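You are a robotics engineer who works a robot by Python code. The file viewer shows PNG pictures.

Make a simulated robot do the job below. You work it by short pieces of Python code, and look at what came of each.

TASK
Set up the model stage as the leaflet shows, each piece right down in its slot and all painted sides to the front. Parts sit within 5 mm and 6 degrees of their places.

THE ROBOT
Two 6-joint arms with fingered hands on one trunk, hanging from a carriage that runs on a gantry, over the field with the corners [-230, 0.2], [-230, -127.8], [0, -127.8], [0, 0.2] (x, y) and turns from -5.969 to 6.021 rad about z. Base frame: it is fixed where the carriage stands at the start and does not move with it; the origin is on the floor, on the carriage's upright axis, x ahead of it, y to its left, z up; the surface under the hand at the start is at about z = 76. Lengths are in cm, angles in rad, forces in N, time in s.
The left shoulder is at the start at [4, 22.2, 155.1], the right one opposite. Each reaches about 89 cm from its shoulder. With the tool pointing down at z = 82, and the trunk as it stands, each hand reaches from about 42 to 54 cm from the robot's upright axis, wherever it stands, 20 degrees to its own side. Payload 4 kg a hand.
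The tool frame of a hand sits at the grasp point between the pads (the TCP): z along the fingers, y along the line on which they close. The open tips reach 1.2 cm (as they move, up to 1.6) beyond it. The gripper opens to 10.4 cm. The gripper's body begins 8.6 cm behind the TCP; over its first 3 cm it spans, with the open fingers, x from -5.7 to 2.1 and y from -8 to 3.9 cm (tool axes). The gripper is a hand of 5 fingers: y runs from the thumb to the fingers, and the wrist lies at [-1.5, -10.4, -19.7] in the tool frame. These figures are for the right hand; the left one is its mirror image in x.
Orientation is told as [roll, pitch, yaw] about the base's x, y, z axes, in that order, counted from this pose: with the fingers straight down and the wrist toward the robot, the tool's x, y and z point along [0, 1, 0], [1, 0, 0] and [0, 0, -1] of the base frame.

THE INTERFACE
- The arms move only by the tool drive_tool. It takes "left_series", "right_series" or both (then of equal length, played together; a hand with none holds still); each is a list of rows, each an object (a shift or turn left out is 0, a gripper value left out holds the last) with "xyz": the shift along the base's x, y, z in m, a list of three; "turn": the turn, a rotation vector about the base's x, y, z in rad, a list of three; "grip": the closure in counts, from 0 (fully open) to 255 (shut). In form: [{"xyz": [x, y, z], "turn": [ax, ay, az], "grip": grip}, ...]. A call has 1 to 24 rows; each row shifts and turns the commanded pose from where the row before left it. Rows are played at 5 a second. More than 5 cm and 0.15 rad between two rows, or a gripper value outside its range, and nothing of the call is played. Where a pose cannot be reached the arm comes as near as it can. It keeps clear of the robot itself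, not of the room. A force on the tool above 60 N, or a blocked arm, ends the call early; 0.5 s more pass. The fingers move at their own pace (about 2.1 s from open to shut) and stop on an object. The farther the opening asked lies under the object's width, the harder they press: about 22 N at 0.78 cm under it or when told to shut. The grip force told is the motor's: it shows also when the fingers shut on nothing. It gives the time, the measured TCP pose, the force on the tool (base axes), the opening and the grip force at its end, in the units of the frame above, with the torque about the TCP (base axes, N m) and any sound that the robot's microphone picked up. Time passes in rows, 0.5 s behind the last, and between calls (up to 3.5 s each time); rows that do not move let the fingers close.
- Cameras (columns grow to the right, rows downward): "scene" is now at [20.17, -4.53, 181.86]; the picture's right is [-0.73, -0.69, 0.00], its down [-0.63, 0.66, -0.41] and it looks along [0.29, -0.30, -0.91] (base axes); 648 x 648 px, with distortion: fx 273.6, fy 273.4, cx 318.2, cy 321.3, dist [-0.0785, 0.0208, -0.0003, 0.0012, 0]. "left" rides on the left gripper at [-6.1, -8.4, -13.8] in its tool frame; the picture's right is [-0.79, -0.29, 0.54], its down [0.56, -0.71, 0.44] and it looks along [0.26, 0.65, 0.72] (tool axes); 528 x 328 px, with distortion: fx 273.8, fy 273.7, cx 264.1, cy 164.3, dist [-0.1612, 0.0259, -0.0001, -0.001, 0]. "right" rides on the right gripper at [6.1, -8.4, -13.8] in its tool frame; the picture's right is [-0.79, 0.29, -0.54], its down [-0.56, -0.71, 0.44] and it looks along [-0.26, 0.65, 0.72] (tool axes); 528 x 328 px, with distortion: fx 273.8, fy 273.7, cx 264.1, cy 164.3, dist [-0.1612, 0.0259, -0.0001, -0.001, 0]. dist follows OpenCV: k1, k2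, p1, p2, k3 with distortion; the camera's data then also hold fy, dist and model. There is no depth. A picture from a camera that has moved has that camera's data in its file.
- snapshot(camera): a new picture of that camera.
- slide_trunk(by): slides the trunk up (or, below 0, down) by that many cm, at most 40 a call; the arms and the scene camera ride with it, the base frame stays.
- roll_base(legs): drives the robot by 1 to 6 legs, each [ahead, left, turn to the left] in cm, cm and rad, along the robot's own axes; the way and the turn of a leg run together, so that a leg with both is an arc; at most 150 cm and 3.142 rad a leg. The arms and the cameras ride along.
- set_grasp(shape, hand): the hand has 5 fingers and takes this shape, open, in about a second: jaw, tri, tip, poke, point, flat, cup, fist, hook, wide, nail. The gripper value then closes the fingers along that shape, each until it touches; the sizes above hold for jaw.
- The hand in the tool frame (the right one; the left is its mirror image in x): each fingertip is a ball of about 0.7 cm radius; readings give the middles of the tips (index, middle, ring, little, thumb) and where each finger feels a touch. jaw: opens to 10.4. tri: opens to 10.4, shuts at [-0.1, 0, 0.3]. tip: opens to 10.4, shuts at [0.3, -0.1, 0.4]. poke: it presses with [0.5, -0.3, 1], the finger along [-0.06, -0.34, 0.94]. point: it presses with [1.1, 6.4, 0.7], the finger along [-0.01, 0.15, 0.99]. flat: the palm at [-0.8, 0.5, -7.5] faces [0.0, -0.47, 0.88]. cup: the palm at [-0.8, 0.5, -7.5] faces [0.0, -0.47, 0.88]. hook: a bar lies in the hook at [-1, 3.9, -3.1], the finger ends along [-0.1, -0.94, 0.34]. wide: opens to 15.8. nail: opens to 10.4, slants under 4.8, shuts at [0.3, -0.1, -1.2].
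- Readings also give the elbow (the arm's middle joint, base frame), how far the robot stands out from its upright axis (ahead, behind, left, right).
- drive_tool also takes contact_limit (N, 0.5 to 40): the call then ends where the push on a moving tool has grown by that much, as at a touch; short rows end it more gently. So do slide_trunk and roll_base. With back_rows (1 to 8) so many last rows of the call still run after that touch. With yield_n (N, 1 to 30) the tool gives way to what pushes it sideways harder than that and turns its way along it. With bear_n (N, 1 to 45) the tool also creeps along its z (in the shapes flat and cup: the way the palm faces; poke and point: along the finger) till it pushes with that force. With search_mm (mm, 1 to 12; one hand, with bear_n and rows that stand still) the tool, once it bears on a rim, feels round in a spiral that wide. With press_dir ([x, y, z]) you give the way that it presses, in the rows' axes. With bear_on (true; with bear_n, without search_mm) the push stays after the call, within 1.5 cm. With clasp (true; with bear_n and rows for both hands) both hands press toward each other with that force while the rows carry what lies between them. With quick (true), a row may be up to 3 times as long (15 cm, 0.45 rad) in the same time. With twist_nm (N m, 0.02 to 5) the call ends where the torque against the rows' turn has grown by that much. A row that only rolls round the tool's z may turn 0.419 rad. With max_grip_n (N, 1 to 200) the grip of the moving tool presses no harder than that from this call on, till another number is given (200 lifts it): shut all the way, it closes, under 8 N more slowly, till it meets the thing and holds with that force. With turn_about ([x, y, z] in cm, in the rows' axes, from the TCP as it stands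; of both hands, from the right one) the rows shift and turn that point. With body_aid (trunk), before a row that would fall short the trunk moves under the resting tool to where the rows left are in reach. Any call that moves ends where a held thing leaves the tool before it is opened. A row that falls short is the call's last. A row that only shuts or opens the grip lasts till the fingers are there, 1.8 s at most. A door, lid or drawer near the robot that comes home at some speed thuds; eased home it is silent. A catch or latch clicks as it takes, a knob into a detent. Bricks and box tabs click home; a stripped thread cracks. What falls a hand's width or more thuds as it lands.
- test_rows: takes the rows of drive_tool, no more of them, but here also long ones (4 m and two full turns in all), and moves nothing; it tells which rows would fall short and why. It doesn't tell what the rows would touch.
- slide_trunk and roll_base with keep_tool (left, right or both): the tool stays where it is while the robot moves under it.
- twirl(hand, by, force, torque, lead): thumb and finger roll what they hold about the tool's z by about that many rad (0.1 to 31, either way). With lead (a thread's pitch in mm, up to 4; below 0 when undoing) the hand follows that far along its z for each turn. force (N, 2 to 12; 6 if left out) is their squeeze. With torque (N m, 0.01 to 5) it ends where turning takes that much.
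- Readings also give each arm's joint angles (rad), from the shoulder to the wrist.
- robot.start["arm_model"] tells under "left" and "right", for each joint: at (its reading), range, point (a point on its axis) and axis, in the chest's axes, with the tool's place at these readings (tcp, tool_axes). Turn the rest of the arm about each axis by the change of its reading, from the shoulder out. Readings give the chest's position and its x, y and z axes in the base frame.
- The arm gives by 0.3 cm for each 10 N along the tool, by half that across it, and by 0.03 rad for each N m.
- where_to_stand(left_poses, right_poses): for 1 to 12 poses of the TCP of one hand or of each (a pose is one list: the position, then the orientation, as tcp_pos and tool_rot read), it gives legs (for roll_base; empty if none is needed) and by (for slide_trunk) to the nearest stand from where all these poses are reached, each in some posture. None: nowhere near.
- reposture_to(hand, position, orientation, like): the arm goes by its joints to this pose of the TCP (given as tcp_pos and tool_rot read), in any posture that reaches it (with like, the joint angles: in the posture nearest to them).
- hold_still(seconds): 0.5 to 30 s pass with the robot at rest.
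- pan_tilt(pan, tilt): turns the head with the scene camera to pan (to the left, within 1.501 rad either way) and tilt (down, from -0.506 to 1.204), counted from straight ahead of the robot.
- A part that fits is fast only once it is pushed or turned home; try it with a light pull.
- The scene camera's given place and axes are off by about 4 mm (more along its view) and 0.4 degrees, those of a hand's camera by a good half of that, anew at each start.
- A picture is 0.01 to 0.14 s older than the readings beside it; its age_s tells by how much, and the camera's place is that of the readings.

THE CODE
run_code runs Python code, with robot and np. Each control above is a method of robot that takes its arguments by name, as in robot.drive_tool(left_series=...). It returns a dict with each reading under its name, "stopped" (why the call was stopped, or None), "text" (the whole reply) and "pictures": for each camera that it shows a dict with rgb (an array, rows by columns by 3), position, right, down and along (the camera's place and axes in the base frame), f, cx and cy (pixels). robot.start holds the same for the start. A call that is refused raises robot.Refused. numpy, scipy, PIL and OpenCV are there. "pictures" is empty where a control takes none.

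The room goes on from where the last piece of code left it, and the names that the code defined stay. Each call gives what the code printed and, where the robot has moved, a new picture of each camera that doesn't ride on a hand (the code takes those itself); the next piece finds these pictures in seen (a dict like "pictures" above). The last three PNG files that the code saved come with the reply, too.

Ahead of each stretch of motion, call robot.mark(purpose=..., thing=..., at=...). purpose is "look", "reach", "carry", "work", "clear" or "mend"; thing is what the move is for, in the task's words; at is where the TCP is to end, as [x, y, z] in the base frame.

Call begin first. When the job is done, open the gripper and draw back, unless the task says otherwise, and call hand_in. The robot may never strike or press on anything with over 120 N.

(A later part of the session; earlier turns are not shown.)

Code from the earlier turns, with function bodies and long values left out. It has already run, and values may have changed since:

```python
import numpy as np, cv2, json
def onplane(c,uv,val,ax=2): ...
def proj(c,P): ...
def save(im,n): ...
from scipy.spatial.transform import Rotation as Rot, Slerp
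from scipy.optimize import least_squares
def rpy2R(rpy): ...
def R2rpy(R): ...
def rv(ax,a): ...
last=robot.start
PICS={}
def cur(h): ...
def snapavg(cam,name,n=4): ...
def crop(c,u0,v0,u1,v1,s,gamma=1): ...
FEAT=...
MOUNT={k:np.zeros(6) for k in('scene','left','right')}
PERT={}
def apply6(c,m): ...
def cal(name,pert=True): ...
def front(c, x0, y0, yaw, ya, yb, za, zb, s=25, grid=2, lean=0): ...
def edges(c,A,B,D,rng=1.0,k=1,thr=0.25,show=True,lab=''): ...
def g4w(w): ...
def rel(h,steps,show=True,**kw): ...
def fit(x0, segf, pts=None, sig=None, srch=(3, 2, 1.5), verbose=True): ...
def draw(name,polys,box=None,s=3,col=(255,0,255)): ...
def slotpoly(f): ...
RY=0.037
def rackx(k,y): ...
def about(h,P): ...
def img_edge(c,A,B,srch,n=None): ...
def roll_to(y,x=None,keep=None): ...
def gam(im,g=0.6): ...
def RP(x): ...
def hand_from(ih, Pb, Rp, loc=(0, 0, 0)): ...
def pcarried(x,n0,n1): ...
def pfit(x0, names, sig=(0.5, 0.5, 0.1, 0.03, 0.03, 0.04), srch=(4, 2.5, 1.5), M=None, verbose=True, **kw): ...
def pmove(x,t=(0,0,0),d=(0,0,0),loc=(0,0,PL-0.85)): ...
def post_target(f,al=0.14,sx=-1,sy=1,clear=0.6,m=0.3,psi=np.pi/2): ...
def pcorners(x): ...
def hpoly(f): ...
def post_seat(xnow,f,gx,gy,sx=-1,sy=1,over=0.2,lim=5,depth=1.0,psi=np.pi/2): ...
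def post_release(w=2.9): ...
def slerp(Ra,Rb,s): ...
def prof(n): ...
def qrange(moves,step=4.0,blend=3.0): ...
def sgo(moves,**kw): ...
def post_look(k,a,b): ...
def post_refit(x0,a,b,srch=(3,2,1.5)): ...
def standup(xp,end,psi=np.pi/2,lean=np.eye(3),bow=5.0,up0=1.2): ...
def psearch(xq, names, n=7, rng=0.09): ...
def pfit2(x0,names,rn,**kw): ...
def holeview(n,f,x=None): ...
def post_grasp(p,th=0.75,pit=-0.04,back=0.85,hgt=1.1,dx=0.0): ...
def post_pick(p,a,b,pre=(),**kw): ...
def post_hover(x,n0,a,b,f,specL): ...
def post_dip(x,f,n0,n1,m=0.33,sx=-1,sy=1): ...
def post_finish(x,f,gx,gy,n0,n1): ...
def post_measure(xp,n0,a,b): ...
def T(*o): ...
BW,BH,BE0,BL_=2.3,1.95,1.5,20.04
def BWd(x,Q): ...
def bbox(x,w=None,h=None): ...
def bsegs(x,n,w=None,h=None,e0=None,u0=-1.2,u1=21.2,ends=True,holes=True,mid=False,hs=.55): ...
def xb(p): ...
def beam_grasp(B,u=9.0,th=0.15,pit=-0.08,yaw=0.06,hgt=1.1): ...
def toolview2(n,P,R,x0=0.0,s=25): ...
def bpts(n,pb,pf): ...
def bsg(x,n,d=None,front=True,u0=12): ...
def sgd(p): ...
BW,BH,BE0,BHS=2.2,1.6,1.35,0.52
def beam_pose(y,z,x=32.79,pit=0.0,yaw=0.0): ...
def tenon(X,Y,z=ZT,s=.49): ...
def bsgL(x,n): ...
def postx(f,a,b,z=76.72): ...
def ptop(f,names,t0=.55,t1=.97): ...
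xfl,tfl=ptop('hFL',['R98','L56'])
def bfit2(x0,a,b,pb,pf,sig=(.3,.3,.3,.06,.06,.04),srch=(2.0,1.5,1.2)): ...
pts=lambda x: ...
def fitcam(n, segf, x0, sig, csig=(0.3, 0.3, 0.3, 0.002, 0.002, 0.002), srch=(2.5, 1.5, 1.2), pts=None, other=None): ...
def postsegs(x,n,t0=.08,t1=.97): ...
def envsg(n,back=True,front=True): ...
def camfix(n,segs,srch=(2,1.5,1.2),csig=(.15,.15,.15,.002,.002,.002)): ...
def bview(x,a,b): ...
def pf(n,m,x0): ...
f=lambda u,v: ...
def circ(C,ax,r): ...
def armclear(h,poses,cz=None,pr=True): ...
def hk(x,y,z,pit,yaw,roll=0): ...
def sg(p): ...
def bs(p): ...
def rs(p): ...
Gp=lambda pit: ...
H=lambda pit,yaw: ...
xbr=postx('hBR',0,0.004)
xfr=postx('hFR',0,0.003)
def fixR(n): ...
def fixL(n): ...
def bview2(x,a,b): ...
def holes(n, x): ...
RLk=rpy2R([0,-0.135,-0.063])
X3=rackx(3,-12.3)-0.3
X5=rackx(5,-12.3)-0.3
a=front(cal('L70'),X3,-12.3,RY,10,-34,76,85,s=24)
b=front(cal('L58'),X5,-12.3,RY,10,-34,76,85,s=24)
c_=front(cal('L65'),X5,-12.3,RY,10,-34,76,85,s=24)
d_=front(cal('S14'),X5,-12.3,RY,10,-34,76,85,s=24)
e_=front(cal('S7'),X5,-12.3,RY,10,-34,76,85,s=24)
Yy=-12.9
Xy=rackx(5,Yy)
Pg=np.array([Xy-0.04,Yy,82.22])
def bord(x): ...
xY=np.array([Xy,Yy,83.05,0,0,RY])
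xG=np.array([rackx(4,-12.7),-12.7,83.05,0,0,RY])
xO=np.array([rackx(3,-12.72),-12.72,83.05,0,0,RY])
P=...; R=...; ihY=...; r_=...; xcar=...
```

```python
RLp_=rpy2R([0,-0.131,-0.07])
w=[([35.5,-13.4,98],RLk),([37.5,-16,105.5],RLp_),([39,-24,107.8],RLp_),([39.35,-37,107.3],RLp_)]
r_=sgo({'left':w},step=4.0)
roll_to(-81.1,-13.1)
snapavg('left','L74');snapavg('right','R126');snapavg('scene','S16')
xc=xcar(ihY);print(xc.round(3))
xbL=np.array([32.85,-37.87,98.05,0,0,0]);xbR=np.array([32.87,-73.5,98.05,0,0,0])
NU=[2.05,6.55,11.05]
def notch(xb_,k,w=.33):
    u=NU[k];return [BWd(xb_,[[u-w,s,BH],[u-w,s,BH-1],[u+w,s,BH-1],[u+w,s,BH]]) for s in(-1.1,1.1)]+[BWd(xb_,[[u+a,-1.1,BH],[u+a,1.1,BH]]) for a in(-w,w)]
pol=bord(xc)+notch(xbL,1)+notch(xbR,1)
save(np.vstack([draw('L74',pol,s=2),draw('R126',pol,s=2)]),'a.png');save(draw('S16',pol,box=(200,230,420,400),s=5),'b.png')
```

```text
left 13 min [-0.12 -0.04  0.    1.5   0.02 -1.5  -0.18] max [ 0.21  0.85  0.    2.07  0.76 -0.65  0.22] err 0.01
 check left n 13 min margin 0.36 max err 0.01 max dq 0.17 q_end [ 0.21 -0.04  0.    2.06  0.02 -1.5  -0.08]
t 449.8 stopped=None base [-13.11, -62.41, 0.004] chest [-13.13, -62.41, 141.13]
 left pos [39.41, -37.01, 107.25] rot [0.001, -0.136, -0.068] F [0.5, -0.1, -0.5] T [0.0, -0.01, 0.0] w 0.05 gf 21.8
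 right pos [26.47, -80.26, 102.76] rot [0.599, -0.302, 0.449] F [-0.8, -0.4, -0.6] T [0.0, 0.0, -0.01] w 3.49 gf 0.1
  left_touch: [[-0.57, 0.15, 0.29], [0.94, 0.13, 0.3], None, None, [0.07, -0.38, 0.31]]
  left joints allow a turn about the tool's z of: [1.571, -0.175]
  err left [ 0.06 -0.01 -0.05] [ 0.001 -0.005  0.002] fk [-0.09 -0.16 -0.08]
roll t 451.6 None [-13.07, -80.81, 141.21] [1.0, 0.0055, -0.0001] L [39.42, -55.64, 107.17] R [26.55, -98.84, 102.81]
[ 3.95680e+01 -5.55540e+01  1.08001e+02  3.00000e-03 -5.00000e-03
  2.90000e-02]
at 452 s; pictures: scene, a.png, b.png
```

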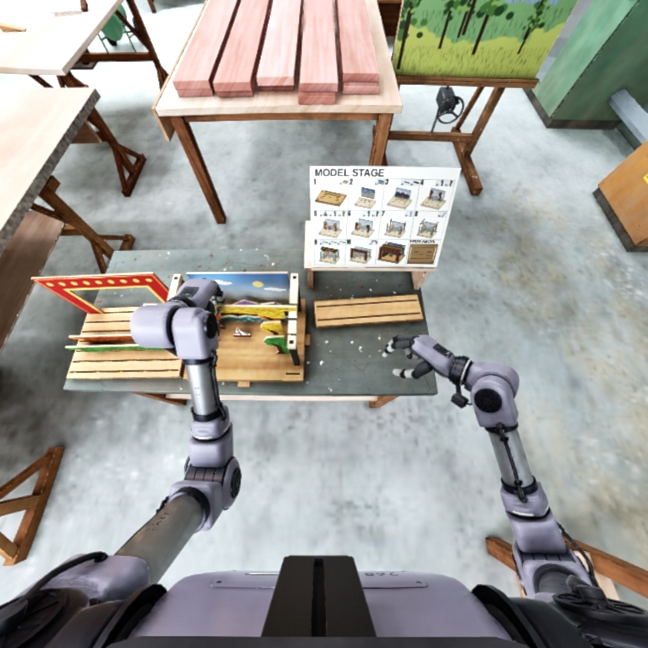

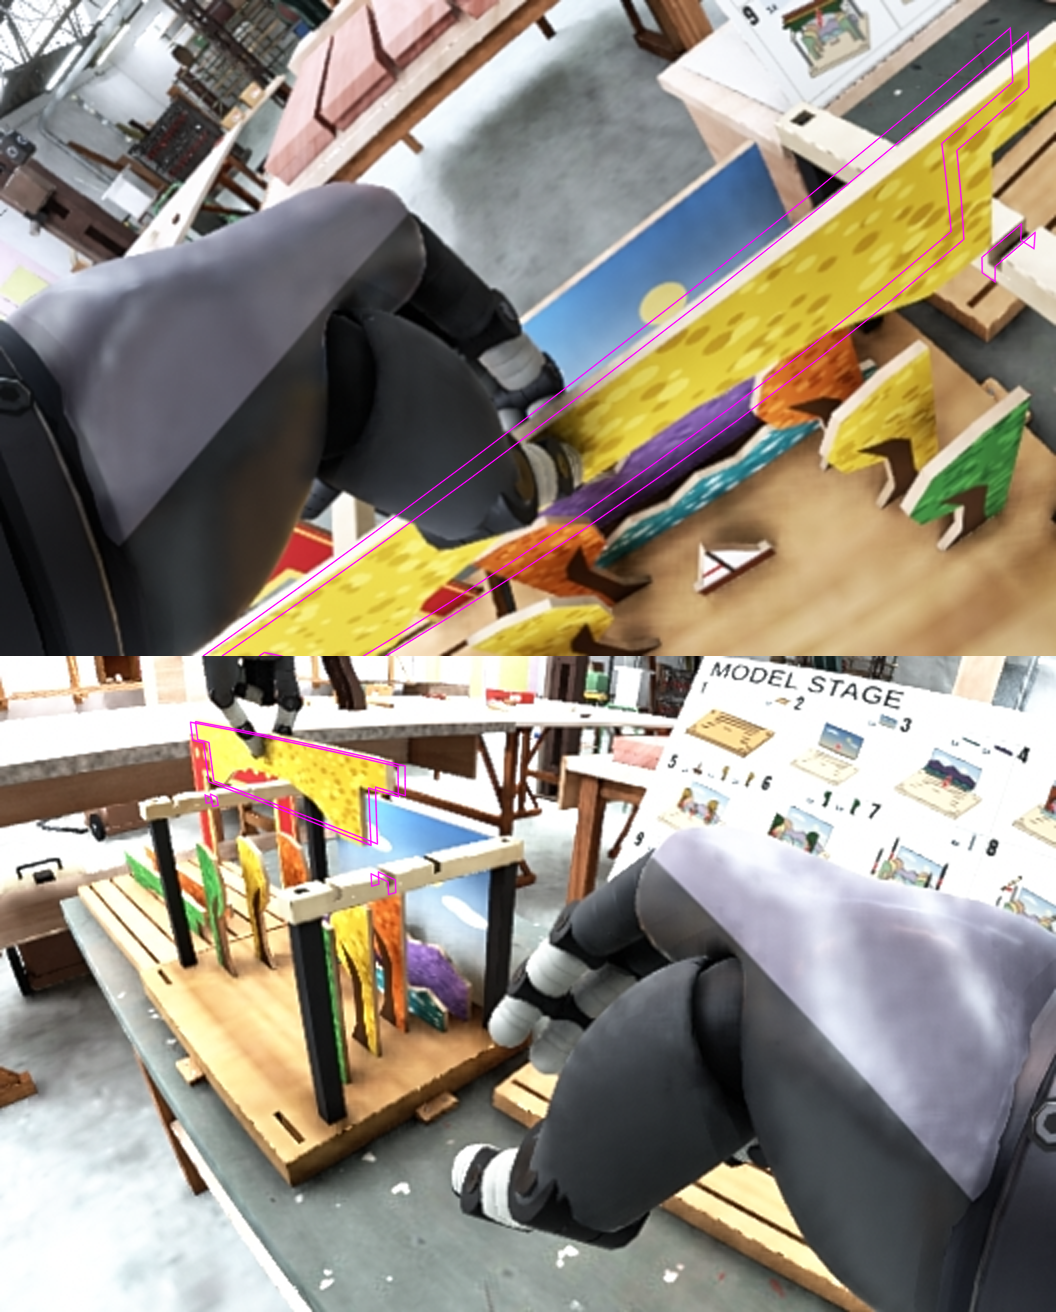

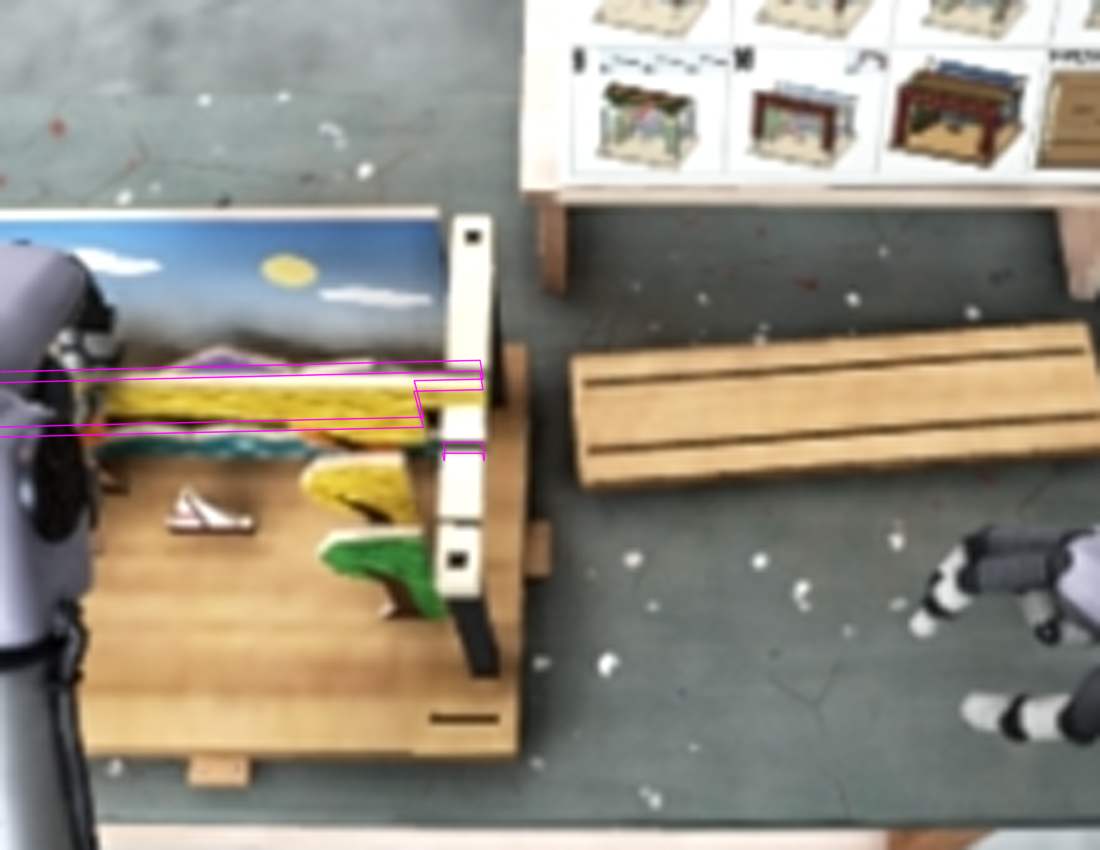

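```python
EH=2.05;BHh=6.4;EL=19.5;BWh=16.0
def bsL(x,n):
    L=[[[.3,-4,0],[.3,-17,0]],[[-.3,-4,0],[-.3,-17,0]],[[-.3,-BWh,-2.5],[-.3,-BWh,-6]],[[-.3,-16.3,-EH],[-.3,-18,-EH]],[[-.3,-12,-BHh],[-.3,-15.7,-BHh]],[[.3,7,0],[.3,15,0]]]
    return [(n,*BWd(x,l)) for l in L]
def bsR(x,n):
    L=[[[.3,-5,0],[.3,-19,0]],[[.3,-EL,-.3],[.3,-EL,-1.8]],[[-.3,-EL,-.3],[-.3,-EL,-1.8]],[[.3,-BWh,-3.2],[.3,-BWh,-6]],[[-.3,-BWh,-2.8],[-.3,-BWh,-6]],[[-.3,EL,-.3],[-.3,EL,-1.8]],[[-.3,BWh,-2.6],[-.3,BWh,-6]],[[-.3,-12,-BHh],[-.3,-15.7,-BHh]]]
    return [(n,*BWd(x,l)) for l in L]
def beamsg(xb_,n,u0=-1.2,u1=21.2):
    w=BW/2;s=1 if (cal(n)['position'][1]-xb_[1])>0 else -1
    return [(n,*BWd(xb_,l)) for l in([[u0,-s*w,BH],[u1,-s*w,BH]],[[u0+2.6,s*w,0],[u1-2.6,s*w,0]])]
def fixRo(n):camfix(n,postsegs(xfr,n,.1,.88)+postsegs(xfl,n,.1,.88)+postsegs(xbr,n,.2,.88)+beamsg(xbR,n)+[(n,*BWd(xbR,[[BL_+BE0,-1.1,.2],[BL_+BE0,-1.1,1.4]])),(n,*BWd(xbR,[[-BE0,1.1,.2],[-BE0,1.1,1.4]]))]+beamsg(xbL,n,-1.2,5),srch=(3,2,1.5,1.2),csig=(.2,.2,.2,.002,.002,.002))
PERT['R126']=np.zeros(6);fixRo('R126')
cL=cal('L74')
pts=lambda x:[('L74',BWd(x,[[-.3,-BWh,-EH]])[0],(992/2,151/2)),('L74',BWd(x,[[-.3,-BWh,-BHh]])[0],(990/2,247/2)),('R126',BWd(x,[[.3,-EL,0]])[0],(397/2,(764-656)/2)),('R126',BWd(x,[[-.3,EL,0]])[0],(196/2,(721-656)/2))]
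xc1=fit(xc,None,pts=pts,sig=(.2,.3,.2,.05,.05,.1))
xc1=fit(xc1,lambda x:bsL(x,'L74')+bsR(x,'R126'),sig=(.3,.3,.3,.05,.05,.1))
pol=bord(xc1)+notch(xbL,1)+notch(xbR,1)+bbox(xbR)[:6]+bbox(xbL)[:6]
save(np.vstack([draw('L74',pol,s=2),draw('R126',pol,box=(60,20,271,150),s=5)[:,:1055].repeat(1,0)]) if False else draw('R126',pol,box=(60,20,276,150),s=5),'a.png');save(draw('L74',pol,s=2),'b.png')
```

```text
R126 [ 0.311  0.177 -0.043 -0.     0.004 -0.004] ['5 0.07', '5 -0.04', '5 -0.01', '5 0.04', '4 0.08', '4 0.16', '4 -0.15', '4 -0.14', '2 -0.02', '4 -0.08', '3 -0.01', '4 0.08', '7 -0.15', '8 0.29', '1 -0.17', '3 -0.29', '1 0.54']
pts [ 3.94310e+01 -5.60470e+01  1.08063e+02  8.00000e-03  1.40000e-02
 -1.50000e-02] [[-1.6, 0.5], [1.2, -1.3], [-1.6, 1.2], [0.1, -0.3]]
fit [ 3.92860e+01 -5.59760e+01  1.08183e+02  6.00000e-03  4.00000e-03
 -1.20000e-02] 
 sd [0.024 0.023 0.027 0.002 0.003 0.001]
  res ['L74:12 0.29/0.24', 'L74:12 -0.15/0.11', 'L74:5 -0.13/0.34', 'L74:3 -1.00/0.04', 'L74:6 -0.21/0.25', 'L74:6 -0.02/0.15', 'R126:6 0.28/0.18', 'R126:1 -0.08/0.00', 'R126:1 0.37/0.00', 'R126:2 0.16/0.19', 'R126:3 0.60/0.21', 'R126:1 0.17/0.00', 'R126:2 0.06/0.07', 'R126:1 0.20/0.00']
at 452 s; pictures: a.png, b.png
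```

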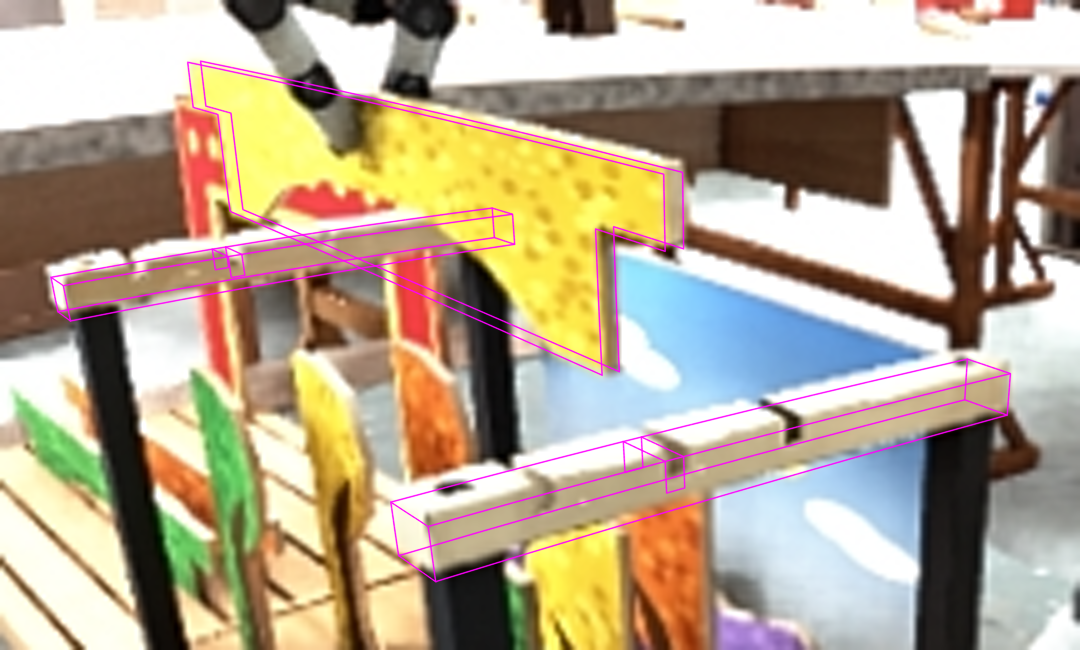

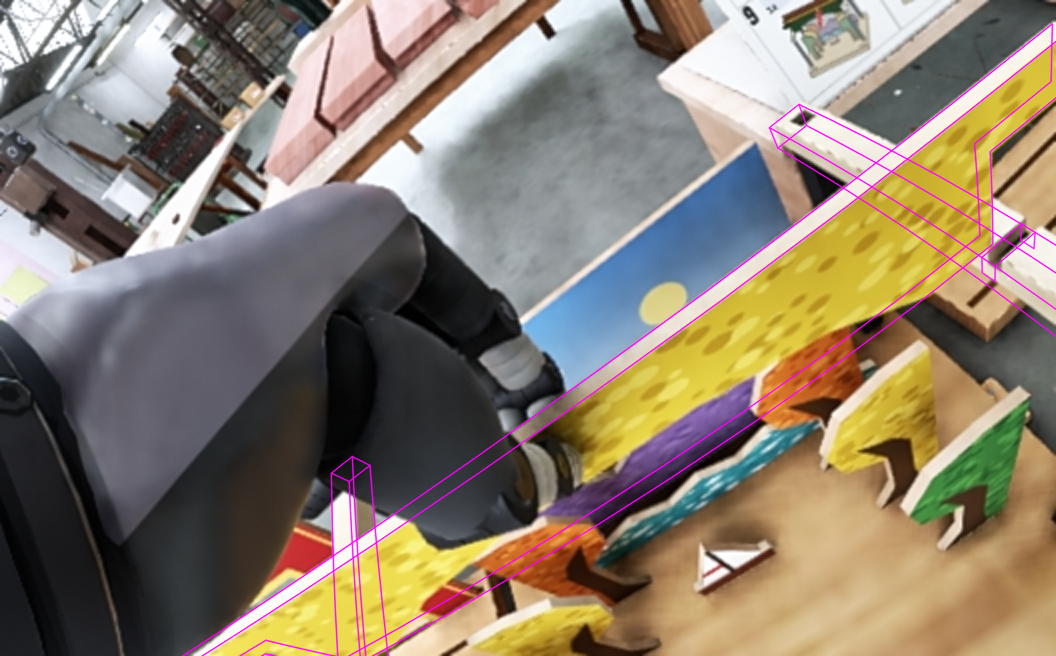

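```python
save(gam(crop(PICS['R126'],60,50,276,150,5),1.6),'a.png')
pol=[slotpoly(*FEAT[f]) if False else None for f in ()]
print(FEAT['pR'])
save(gam(crop(PICS['L74'],380,40,528,170,7),1.6),'b.png')
```

```text
(29.21, -72.19, 0.6, 4.5)
at 452 s; pictures: a.png, b.png
```

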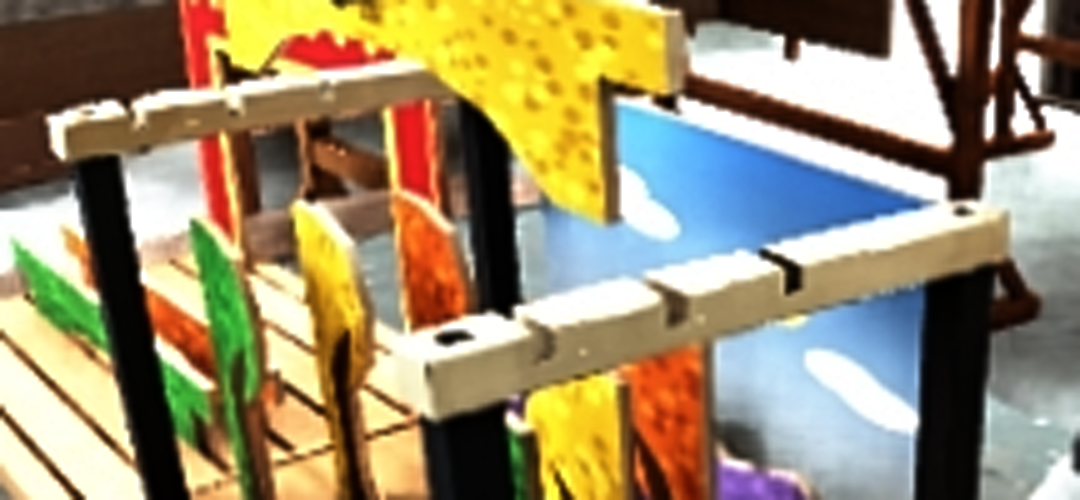

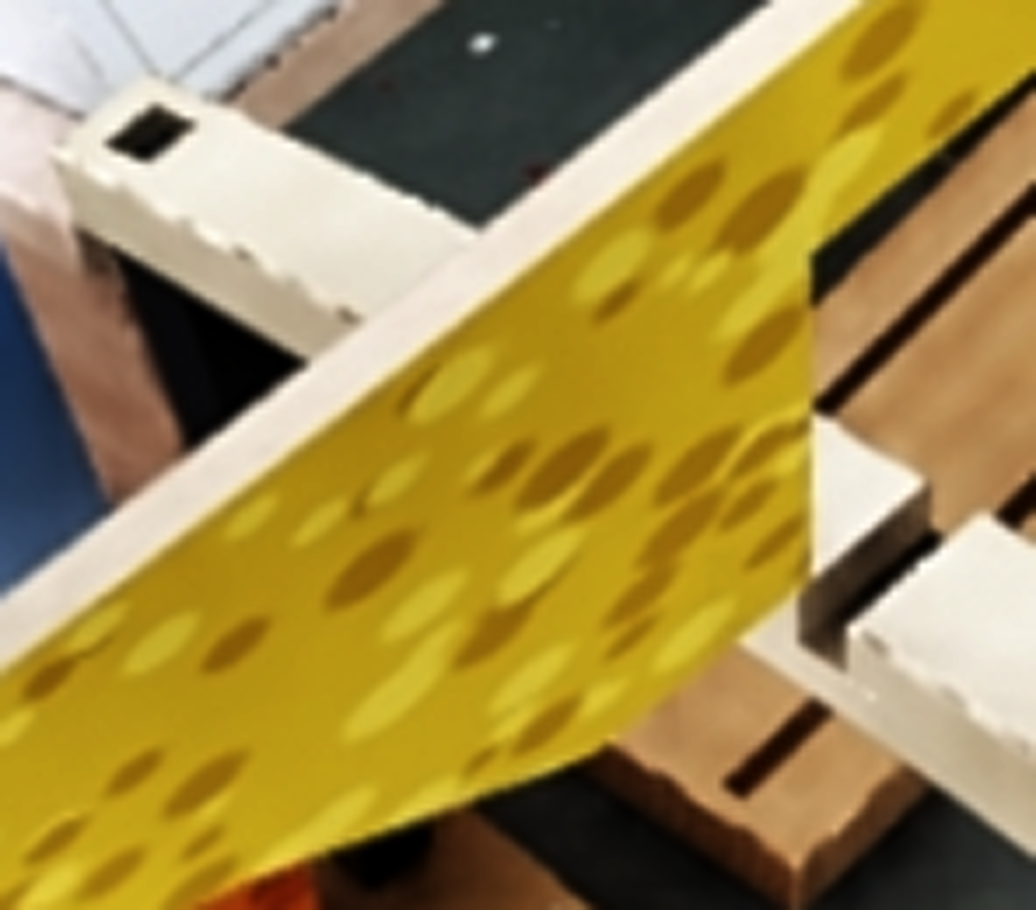

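```python
cL=cal('L74');f=lambda u,v:(380+u/7-.43,40+v/7-.43)
for nm,uv in(('far outer',(922,481)),('near outer',(985,515)),('near inner',(848,628)),('far inner',(800,590)),('hole',(150,132))):print(nm,onplane(cL,f(*uv),99.65).round(2))
edges(cL,[39.4,-72.8,99.65],[39.4,-74.2,99.65],[1,0,0],1.0,thr=.2)
def campts(n,pts,segs=(),csig=(.25,.25,.25,.003,.003,.003),w=.3):
    c0=PICS[n];p0=np.zeros(6);p=np.array(PERT.get(n,p0),float);sg=np.array(csig);cm=lambda p:apply6(c0,MOUNT[c0['cam']]+p)
    for s_ in(None,2,1.5,1.2):
        ob=[img_edge(cm(p),A,B,s_) if s_ else [] for m,A,B in segs]
        def res(p,det=False):
            cn=cm(p);r=[(proj(cn,P)-np.array(uv))/w for P,uv in pts];r2=[]
            for (m,A,B),o in zip(segs,ob):
                if o:uv=proj(cn,[A+(B-A)*t for t,_,_ in o]).reshape(-1,2);r2.append(np.array([(q-e)@nr for q,(_,e,nr) in zip(uv,o)])/.3)
            return (r,r2) if det else np.concatenate(r+r2+[(p-p0)/sg])
        p=least_squares(res,p,loss='soft_l1',x_scale=sg).x
    r,r2=res(p,True);print(n,p.round(3),[(a*w).round(1).tolist() for a in r],['%.2f'%(a.mean()*.3) for a in r2]);PERT[n]=p
g=lambda u,v:(60+u/5-.4,50+v/5-.4)
ptsR=[(BWd(xbR,[[0,0,BH]])[0],g(453,337)),(BWd(xbR,[[BL_,0,BH]])[0],g(963,210)),(BWd(xbR,[[-BE0,-1.1,0]])[0],g(433,418)),(BWd(xbL,[[0,0,BH]])[0],g(90,110)),(BWd(xbL,[[-BE0,-1.1,0]])[0],g(66,160))]
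n='R126';campts(n,ptsR,postsegs(xfr,n,.1,.88)+postsegs(xfl,n,.1,.88)+postsegs(xbr,n,.2,.88)+[(n,*np.array(slotpoly('pR'))[[0,3]]),(n,*np.array(slotpoly('pR'))[[1,2]])])
xc1=fit(xc1,lambda x:bsL(x,'L74')+bsR(x,'R126'),sig=(.3,.3,.3,.05,.05,.1))
pol=bord(xc1)+notch(xbL,1)+notch(xbR,1)+bbox(xbR)[:6]+bbox(xbL)[:6]+[slotpoly('pR'),slotpoly('pL')]
save(draw('R126',pol,box=(60,20,276,270),s=5),'a.png')
```

```text
far outer [ 39.9  -74.91  99.65]
near outer [ 39.07 -74.95  99.65]
near inner [ 39.11 -72.82  99.65]
far inner [ 39.85 -72.88  99.65]
hole [ 53.1  -73.94  99.65]
 [ 39.4 -73.5  99.6] -0.23 (52) 247,243,234>39,28,17 | -0.03 (15) 95,89,80>98,81,63 | 0.44 (35) 102,84,64>233,222,184
R126 [ 0.213  0.41   0.172  0.001  0.003 -0.001] [[0.0, 0.1], [0.3, 0.4], [0.1, -0.0], [-1.0, 0.8], [0.4, -0.2]] ['-0.08', '-0.03', '-0.17', '-0.00', '0.04', '0.14', '-0.18', '-0.16', '0.24', '0.02', '-0.06', '0.14', '0.68', '0.49']
fit [ 3.93340e+01 -5.59740e+01  1.08125e+02  7.00000e-03  1.00000e-02
 -1.10000e-02] 
 sd [0.025 0.021 0.028 0.002 0.003 0.001]
  res ['L74:12 0.42/0.25', 'L74:12 -0.12/0.11', 'L74:5 0.11/0.29', 'L74:3 -0.91/0.04', 'L74:6 0.07/0.26', 'L74:7 0.01/0.28', 'R126:7 -0.38/0.18', 'R126:1 -0.51/0.00', 'R126:1 -0.42/0.00', 'R126:2 -0.21/0.24', 'R126:3 0.23/0.24', 'R126:1 -0.16/0.00', 'R126:2 -0.11/0.05', 'R126:0 0.00/0.00']
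at 452 s; pictures: a.png
```

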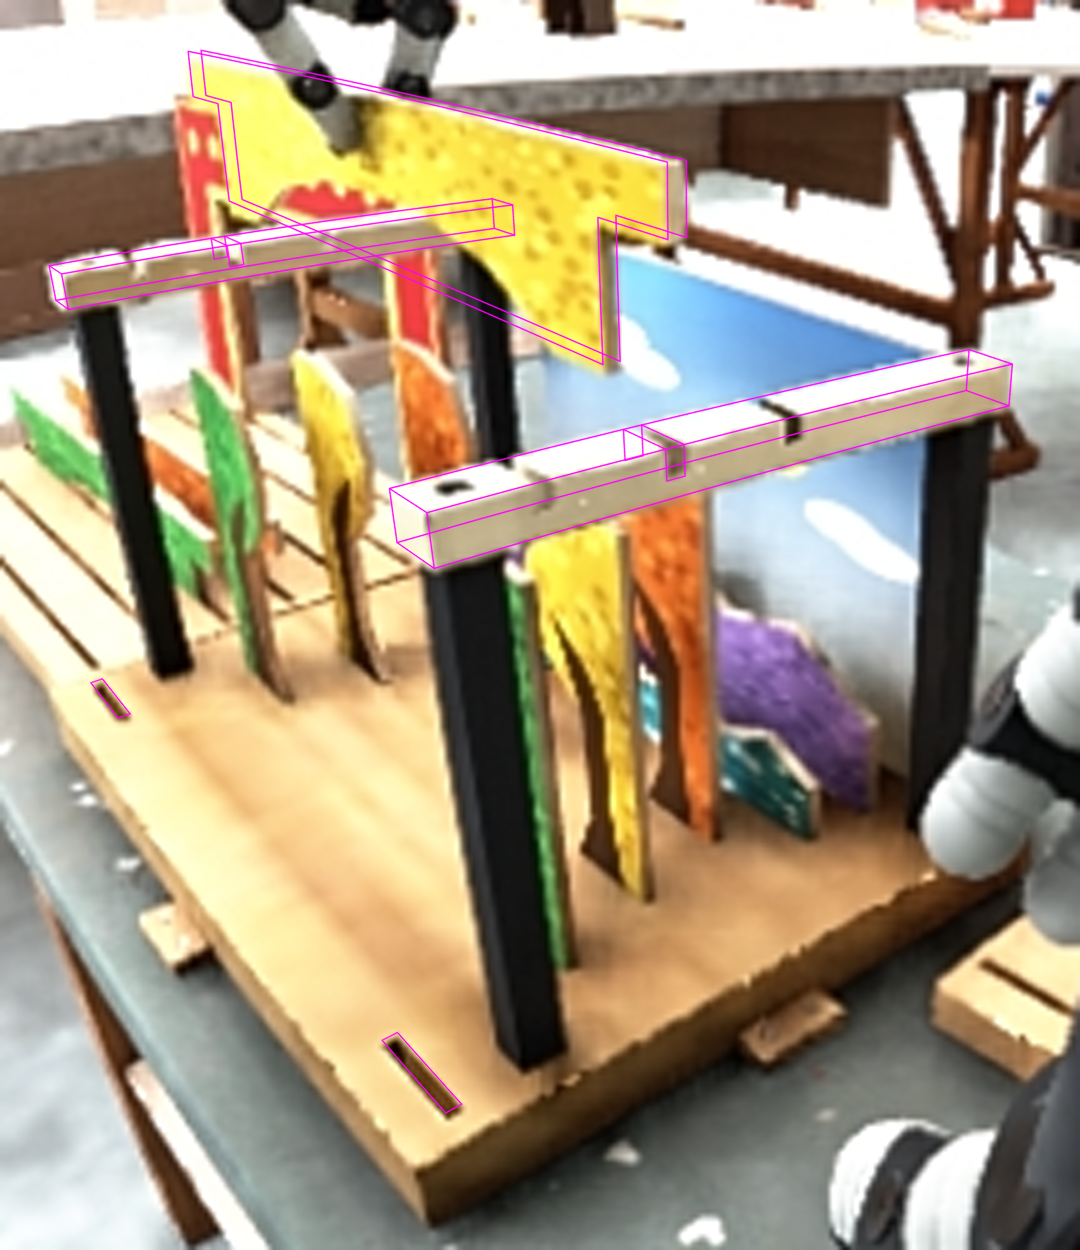

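```python
def inh(x,h='left'):
    P,R=cur(h);return R.T@(x[:3]-P),R.T@RP(x)
xtrue=xc1+[0,0.33,-0.25,0,0,0];ihY=inh(xtrue)
TILT=0.11
Pt,Rt=hand_from(ihY,[39.2,-55.68,100.0],rv([0,1,0],TILT),loc=(0,0,-EH));print(Pt.round(2),np.round(R2rpy(Rt),3))
r_=sgo({'left':[(Pt,Rt)]},step=1.3,contact_limit=4)
snapavg('left','L75');snapavg('right','R127');snapavg('scene','S17');PERT['R127']=PERT['R126'].copy()
xc=xcar(ihY);print(xc.round(3))
def bv(x,a,b,k):
    pol=bord(x)+notch(xbL,k)+notch(xbR,k)
    A=np.hstack([gam(crop(PICS[a],440,0,528,110,6),1.3),draw(a,pol,box=(440,0,528,110),s=6)])
    c=cal(b);u1,v1=np.round(proj(c,BWd(xbR,[[NU[k],0,BH]])[0])).astype(int);u2,v2=np.round(proj(c,BWd(xbL,[[NU[k],0,BH]])[0])).astype(int)
    b1=(u1-16,v1-26,u1+17,v1+14);b2=(u2-16,v2-24,u2+17,v2+16)
    B=np.hstack([gam(crop(PICS[b],*b2,8),1.3),draw(b,pol,box=b2,s=8),gam(crop(PICS[b],*b1,8),1.3),draw(b,pol,box=b1,s=8)])
    save(np.vstack([A,B]),'a.png')
bv(xc,'L75','R127',1);save(draw('L75',bord(xc)+notch(xbL,1)+notch(xbR,1),s=2),'b.png')
```

```text
[ 39.44 -55.68 101.33] [-0.012 -0.037 -0.057]
left 6 min [ 0.19 -0.05  0.    1.91  0.01 -1.48 -0.08] max [ 0.2  -0.05  0.    2.05  0.01 -1.42 -0.07] err 0.01
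 check left n 6 min margin 0.35 max err 0.01 max dq 0.03 q_end [ 0.19 -0.05  0.    1.91  0.01 -1.42 -0.07]
t 454.4 stopped=None base [-13.12, -80.98, 0.002] chest [-13.07, -80.85, 141.21]
 left pos [39.33, -55.67, 101.32] rot [-0.015, -0.039, -0.056] F [0.1, -0.8, 0.1] T [0.01, 0.01, 0.01] w 0.05 gf 21.7
 right pos [26.54, -98.86, 102.81] rot [0.599, -0.302, 0.449] F [-0.4, -0.8, -0.2] T [-0.03, 0.0, 0.0] w 3.49 gf 0.0
  left_touch: [[-0.64, 0.24, 0.31], [0.99, 0.21, 0.28], None, None, [0.03, -0.39, 0.34]]
  left joints allow a turn about the tool's z of: [1.571, -0.349]
  err left [-0.11  0.01 -0.01] [-0.003 -0.002  0.001] fk [-0.1   0.08  0.15]
[ 3.9313e+01 -5.5668e+01  1.0203e+02 -3.0000e-03  1.0800e-01  1.0000e-03]
at 454 s; pictures: scene, a.png, b.png
```

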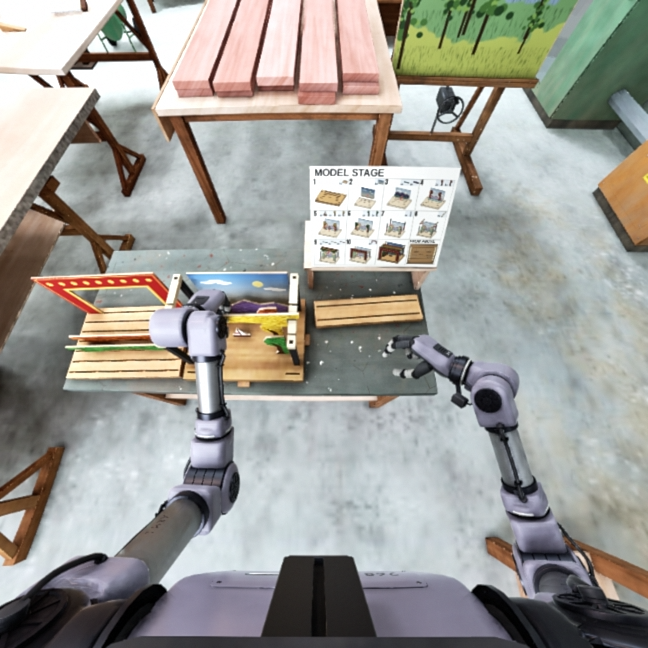

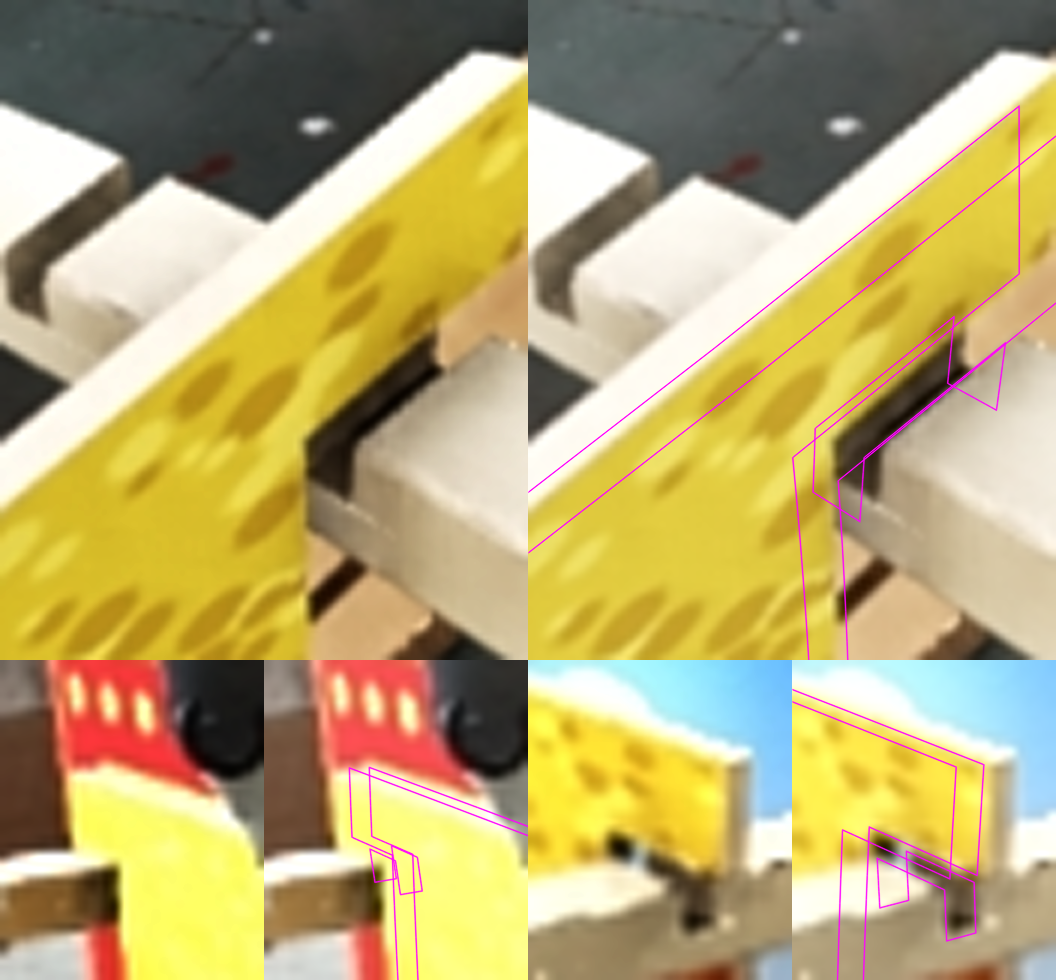

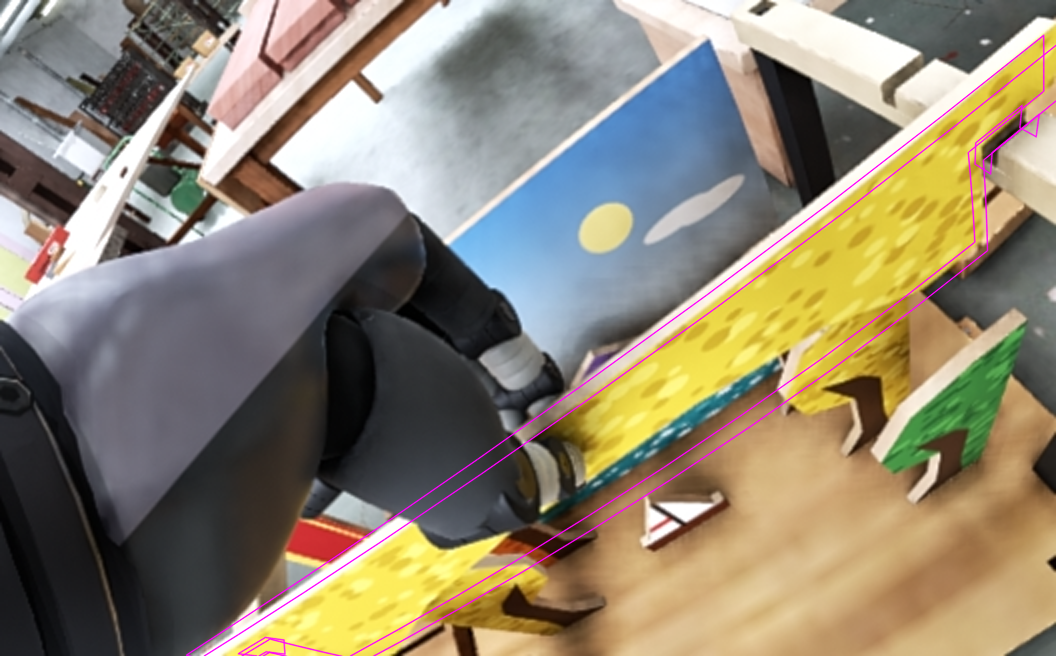

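```python
r_=rel('left',[{'d':(-0.2,0,-0.12),'t':(0,0,-0.018)},{'d':(0,0,-0.12)}])
r_=rel('left',[{},{},{}]+[{'d':(0.16,0,0)}]*7+[{},{}],bear_n=2,press_dir=[0,0,-1])
snapavg('left','L76');snapavg('right','R128');PERT['R128']=PERT['R126'].copy()
xc=xcar(ihY);print(xc.round(3));bv(xc,'L76','R128',1)
```

```text
t 455.0 stop=None left [39.24, -55.76, 101.12] [-0.016, -0.041, -0.075] F [-0.5, 0.5, -1.6] T [-0.01, -0.01, 0.0] w 0.05 gf 22.4
    left_touch [[-0.61, 0.25, 0.29], [0.97, 0.05, 0.27], None, None, [0.03, -0.39, 0.34]]
t 457.6 stop=None left [40.14, -55.67, 100.91] [-0.013, -0.041, -0.074] F [-3.8, -0.1, 1.4] T [0.02, 0.01, 0.03] w 0.06 gf 22.3
    left_mean force [-2.97, 0.06, 0.99]
    left_touch [[-0.61, 0.26, 0.31], [0.98, 0.19, 0.27], None, None, [0.03, -0.62, 0.34]]
    right_mean force [-0.15, -0.08, -0.53]
[ 4.0122e+01 -5.5669e+01  1.0162e+02 -1.0000e-03  1.0600e-01 -1.7000e-02]
at 458 s; pictures: scene, a.png
```

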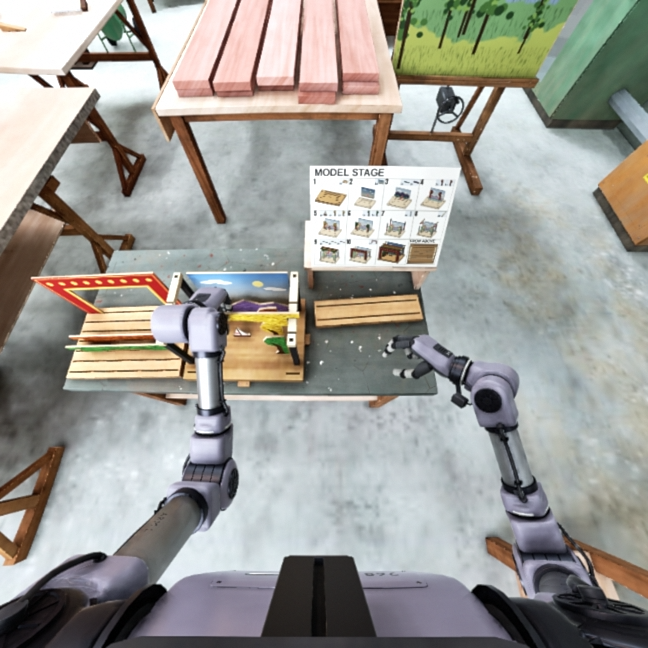

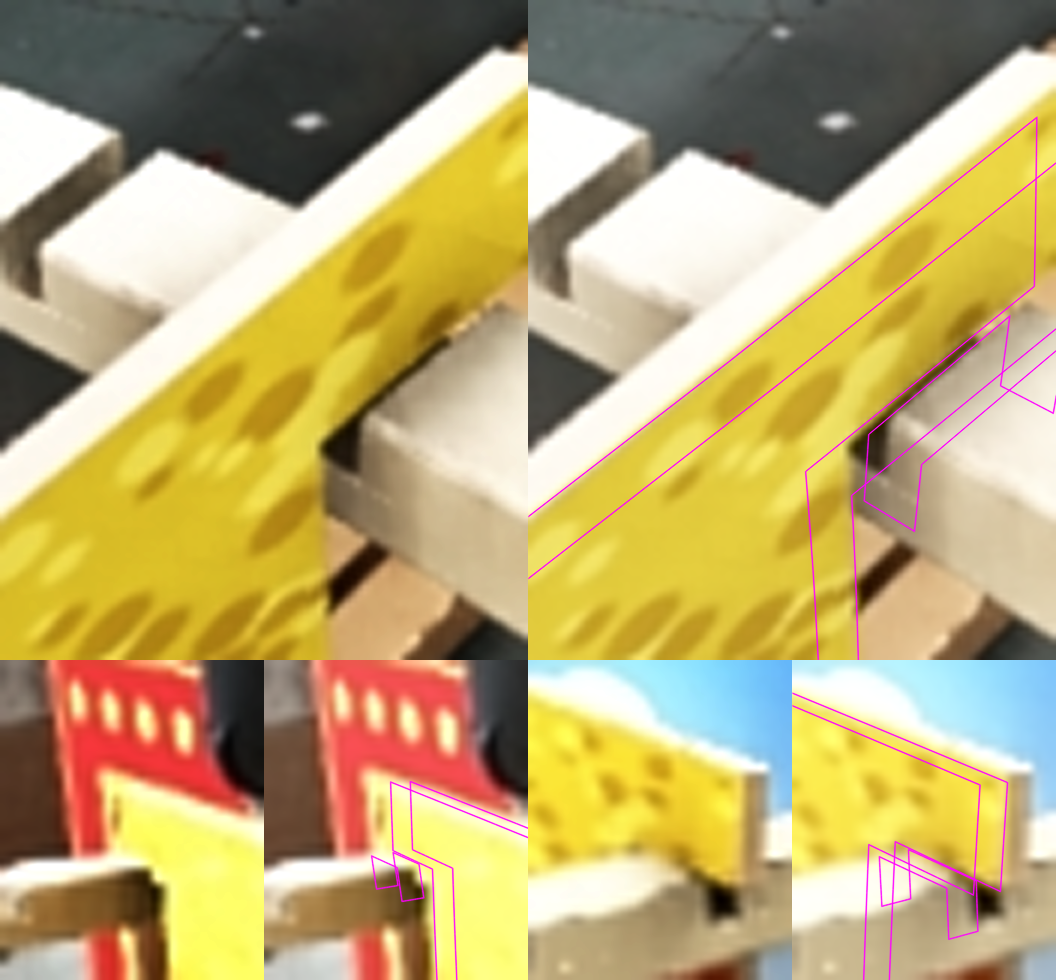

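```python
r_=rel('left',[{'d':(-0.12,0,0)}]*3+[{},{}]+[{'d':(-0.08,0,0),'t':(0,-0.022,0)}]*4+[{},{},{}],bear_n=3,press_dir=[0,0,-1],turn_about=about('left',[39.9,-55.67,99.6]))
snapavg('left','L77');snapavg('right','R129');PERT['R129']=PERT['R126'].copy()
xc=xcar(ihY);print(xc.round(3));bv(xc,'L77','R129',1)
```

```text
t 460.2 stop=None left [39.58, -55.67, 100.23] [-0.006, -0.129, -0.074] F [0.0, -0.4, 3.4] T [0.0, 0.02, 0.01] w 0.08 gf 21.4
    left_mean force [0.1, 0.05, 3.02]
    left_touch [[-0.63, 0.16, 0.33], [1.0, 0.14, 0.23], None, None, [0.04, -0.34, 0.32]]
    right_mean force [0.07, -0.02, -0.12]
[ 3.94990e+01 -5.56690e+01  1.00935e+02  1.00000e-03  1.80000e-02
 -1.60000e-02]
at 460 s; pictures: scene, a.png
```

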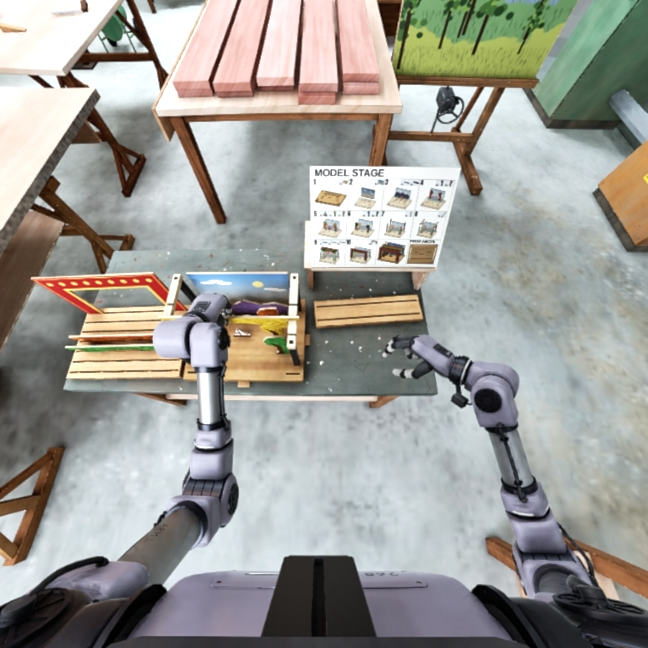

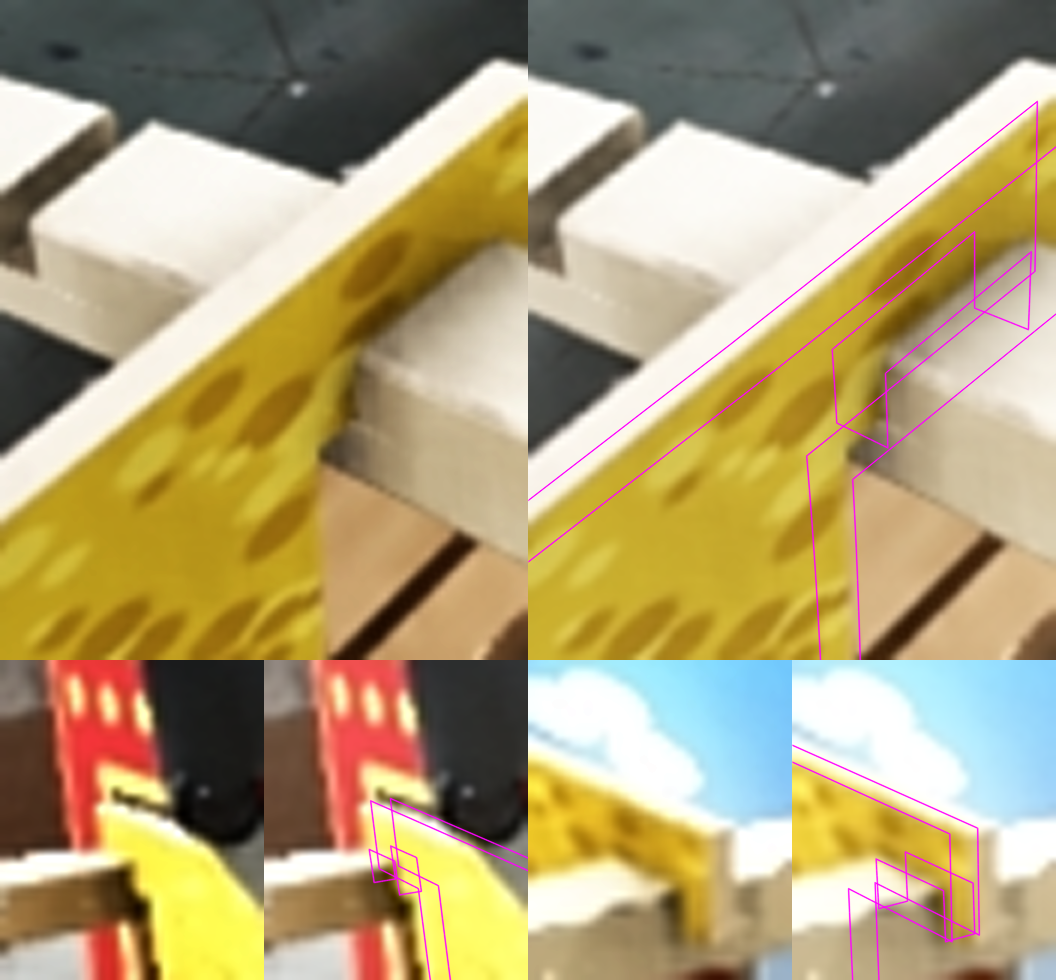

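```python
robot.mark(purpose='clear',thing='yellow border',at=[39.5,-55.7,104])
r_=rel('left',[{'g':g4w(1.5)},{'d':(0,0,0.8)},{'d':(0,0,2.2)}])
snapavg('left','L78');snapavg('right','R130');snapavg('scene','S18');PERT['R130']=PERT['R126'].copy()
xYs=np.array([39.42,-55.67,100.7,0,0,0]);pol=bord(xYs)+notch(xbL,1)+notch(xbR,1)
save(np.vstack([draw('L78',pol,s=2),draw('R130',pol,box=(60,40,236,140),s=6)]),'a.png');save(np.vstack([crop(PICS['L78'],0,0,528,328,2),crop(PICS['R130'],60,40,236,140,6)]),'b.png')
```

```text
t 462.1 stop=None left [39.47, -55.61, 103.12] [-0.006, -0.127, -0.073] F [-0.6, 0.3, 0.2] T [0.02, 0.0, -0.02] w 1.49 gf 0.1
at 462 s; pictures: scene, a.png, b.png
```

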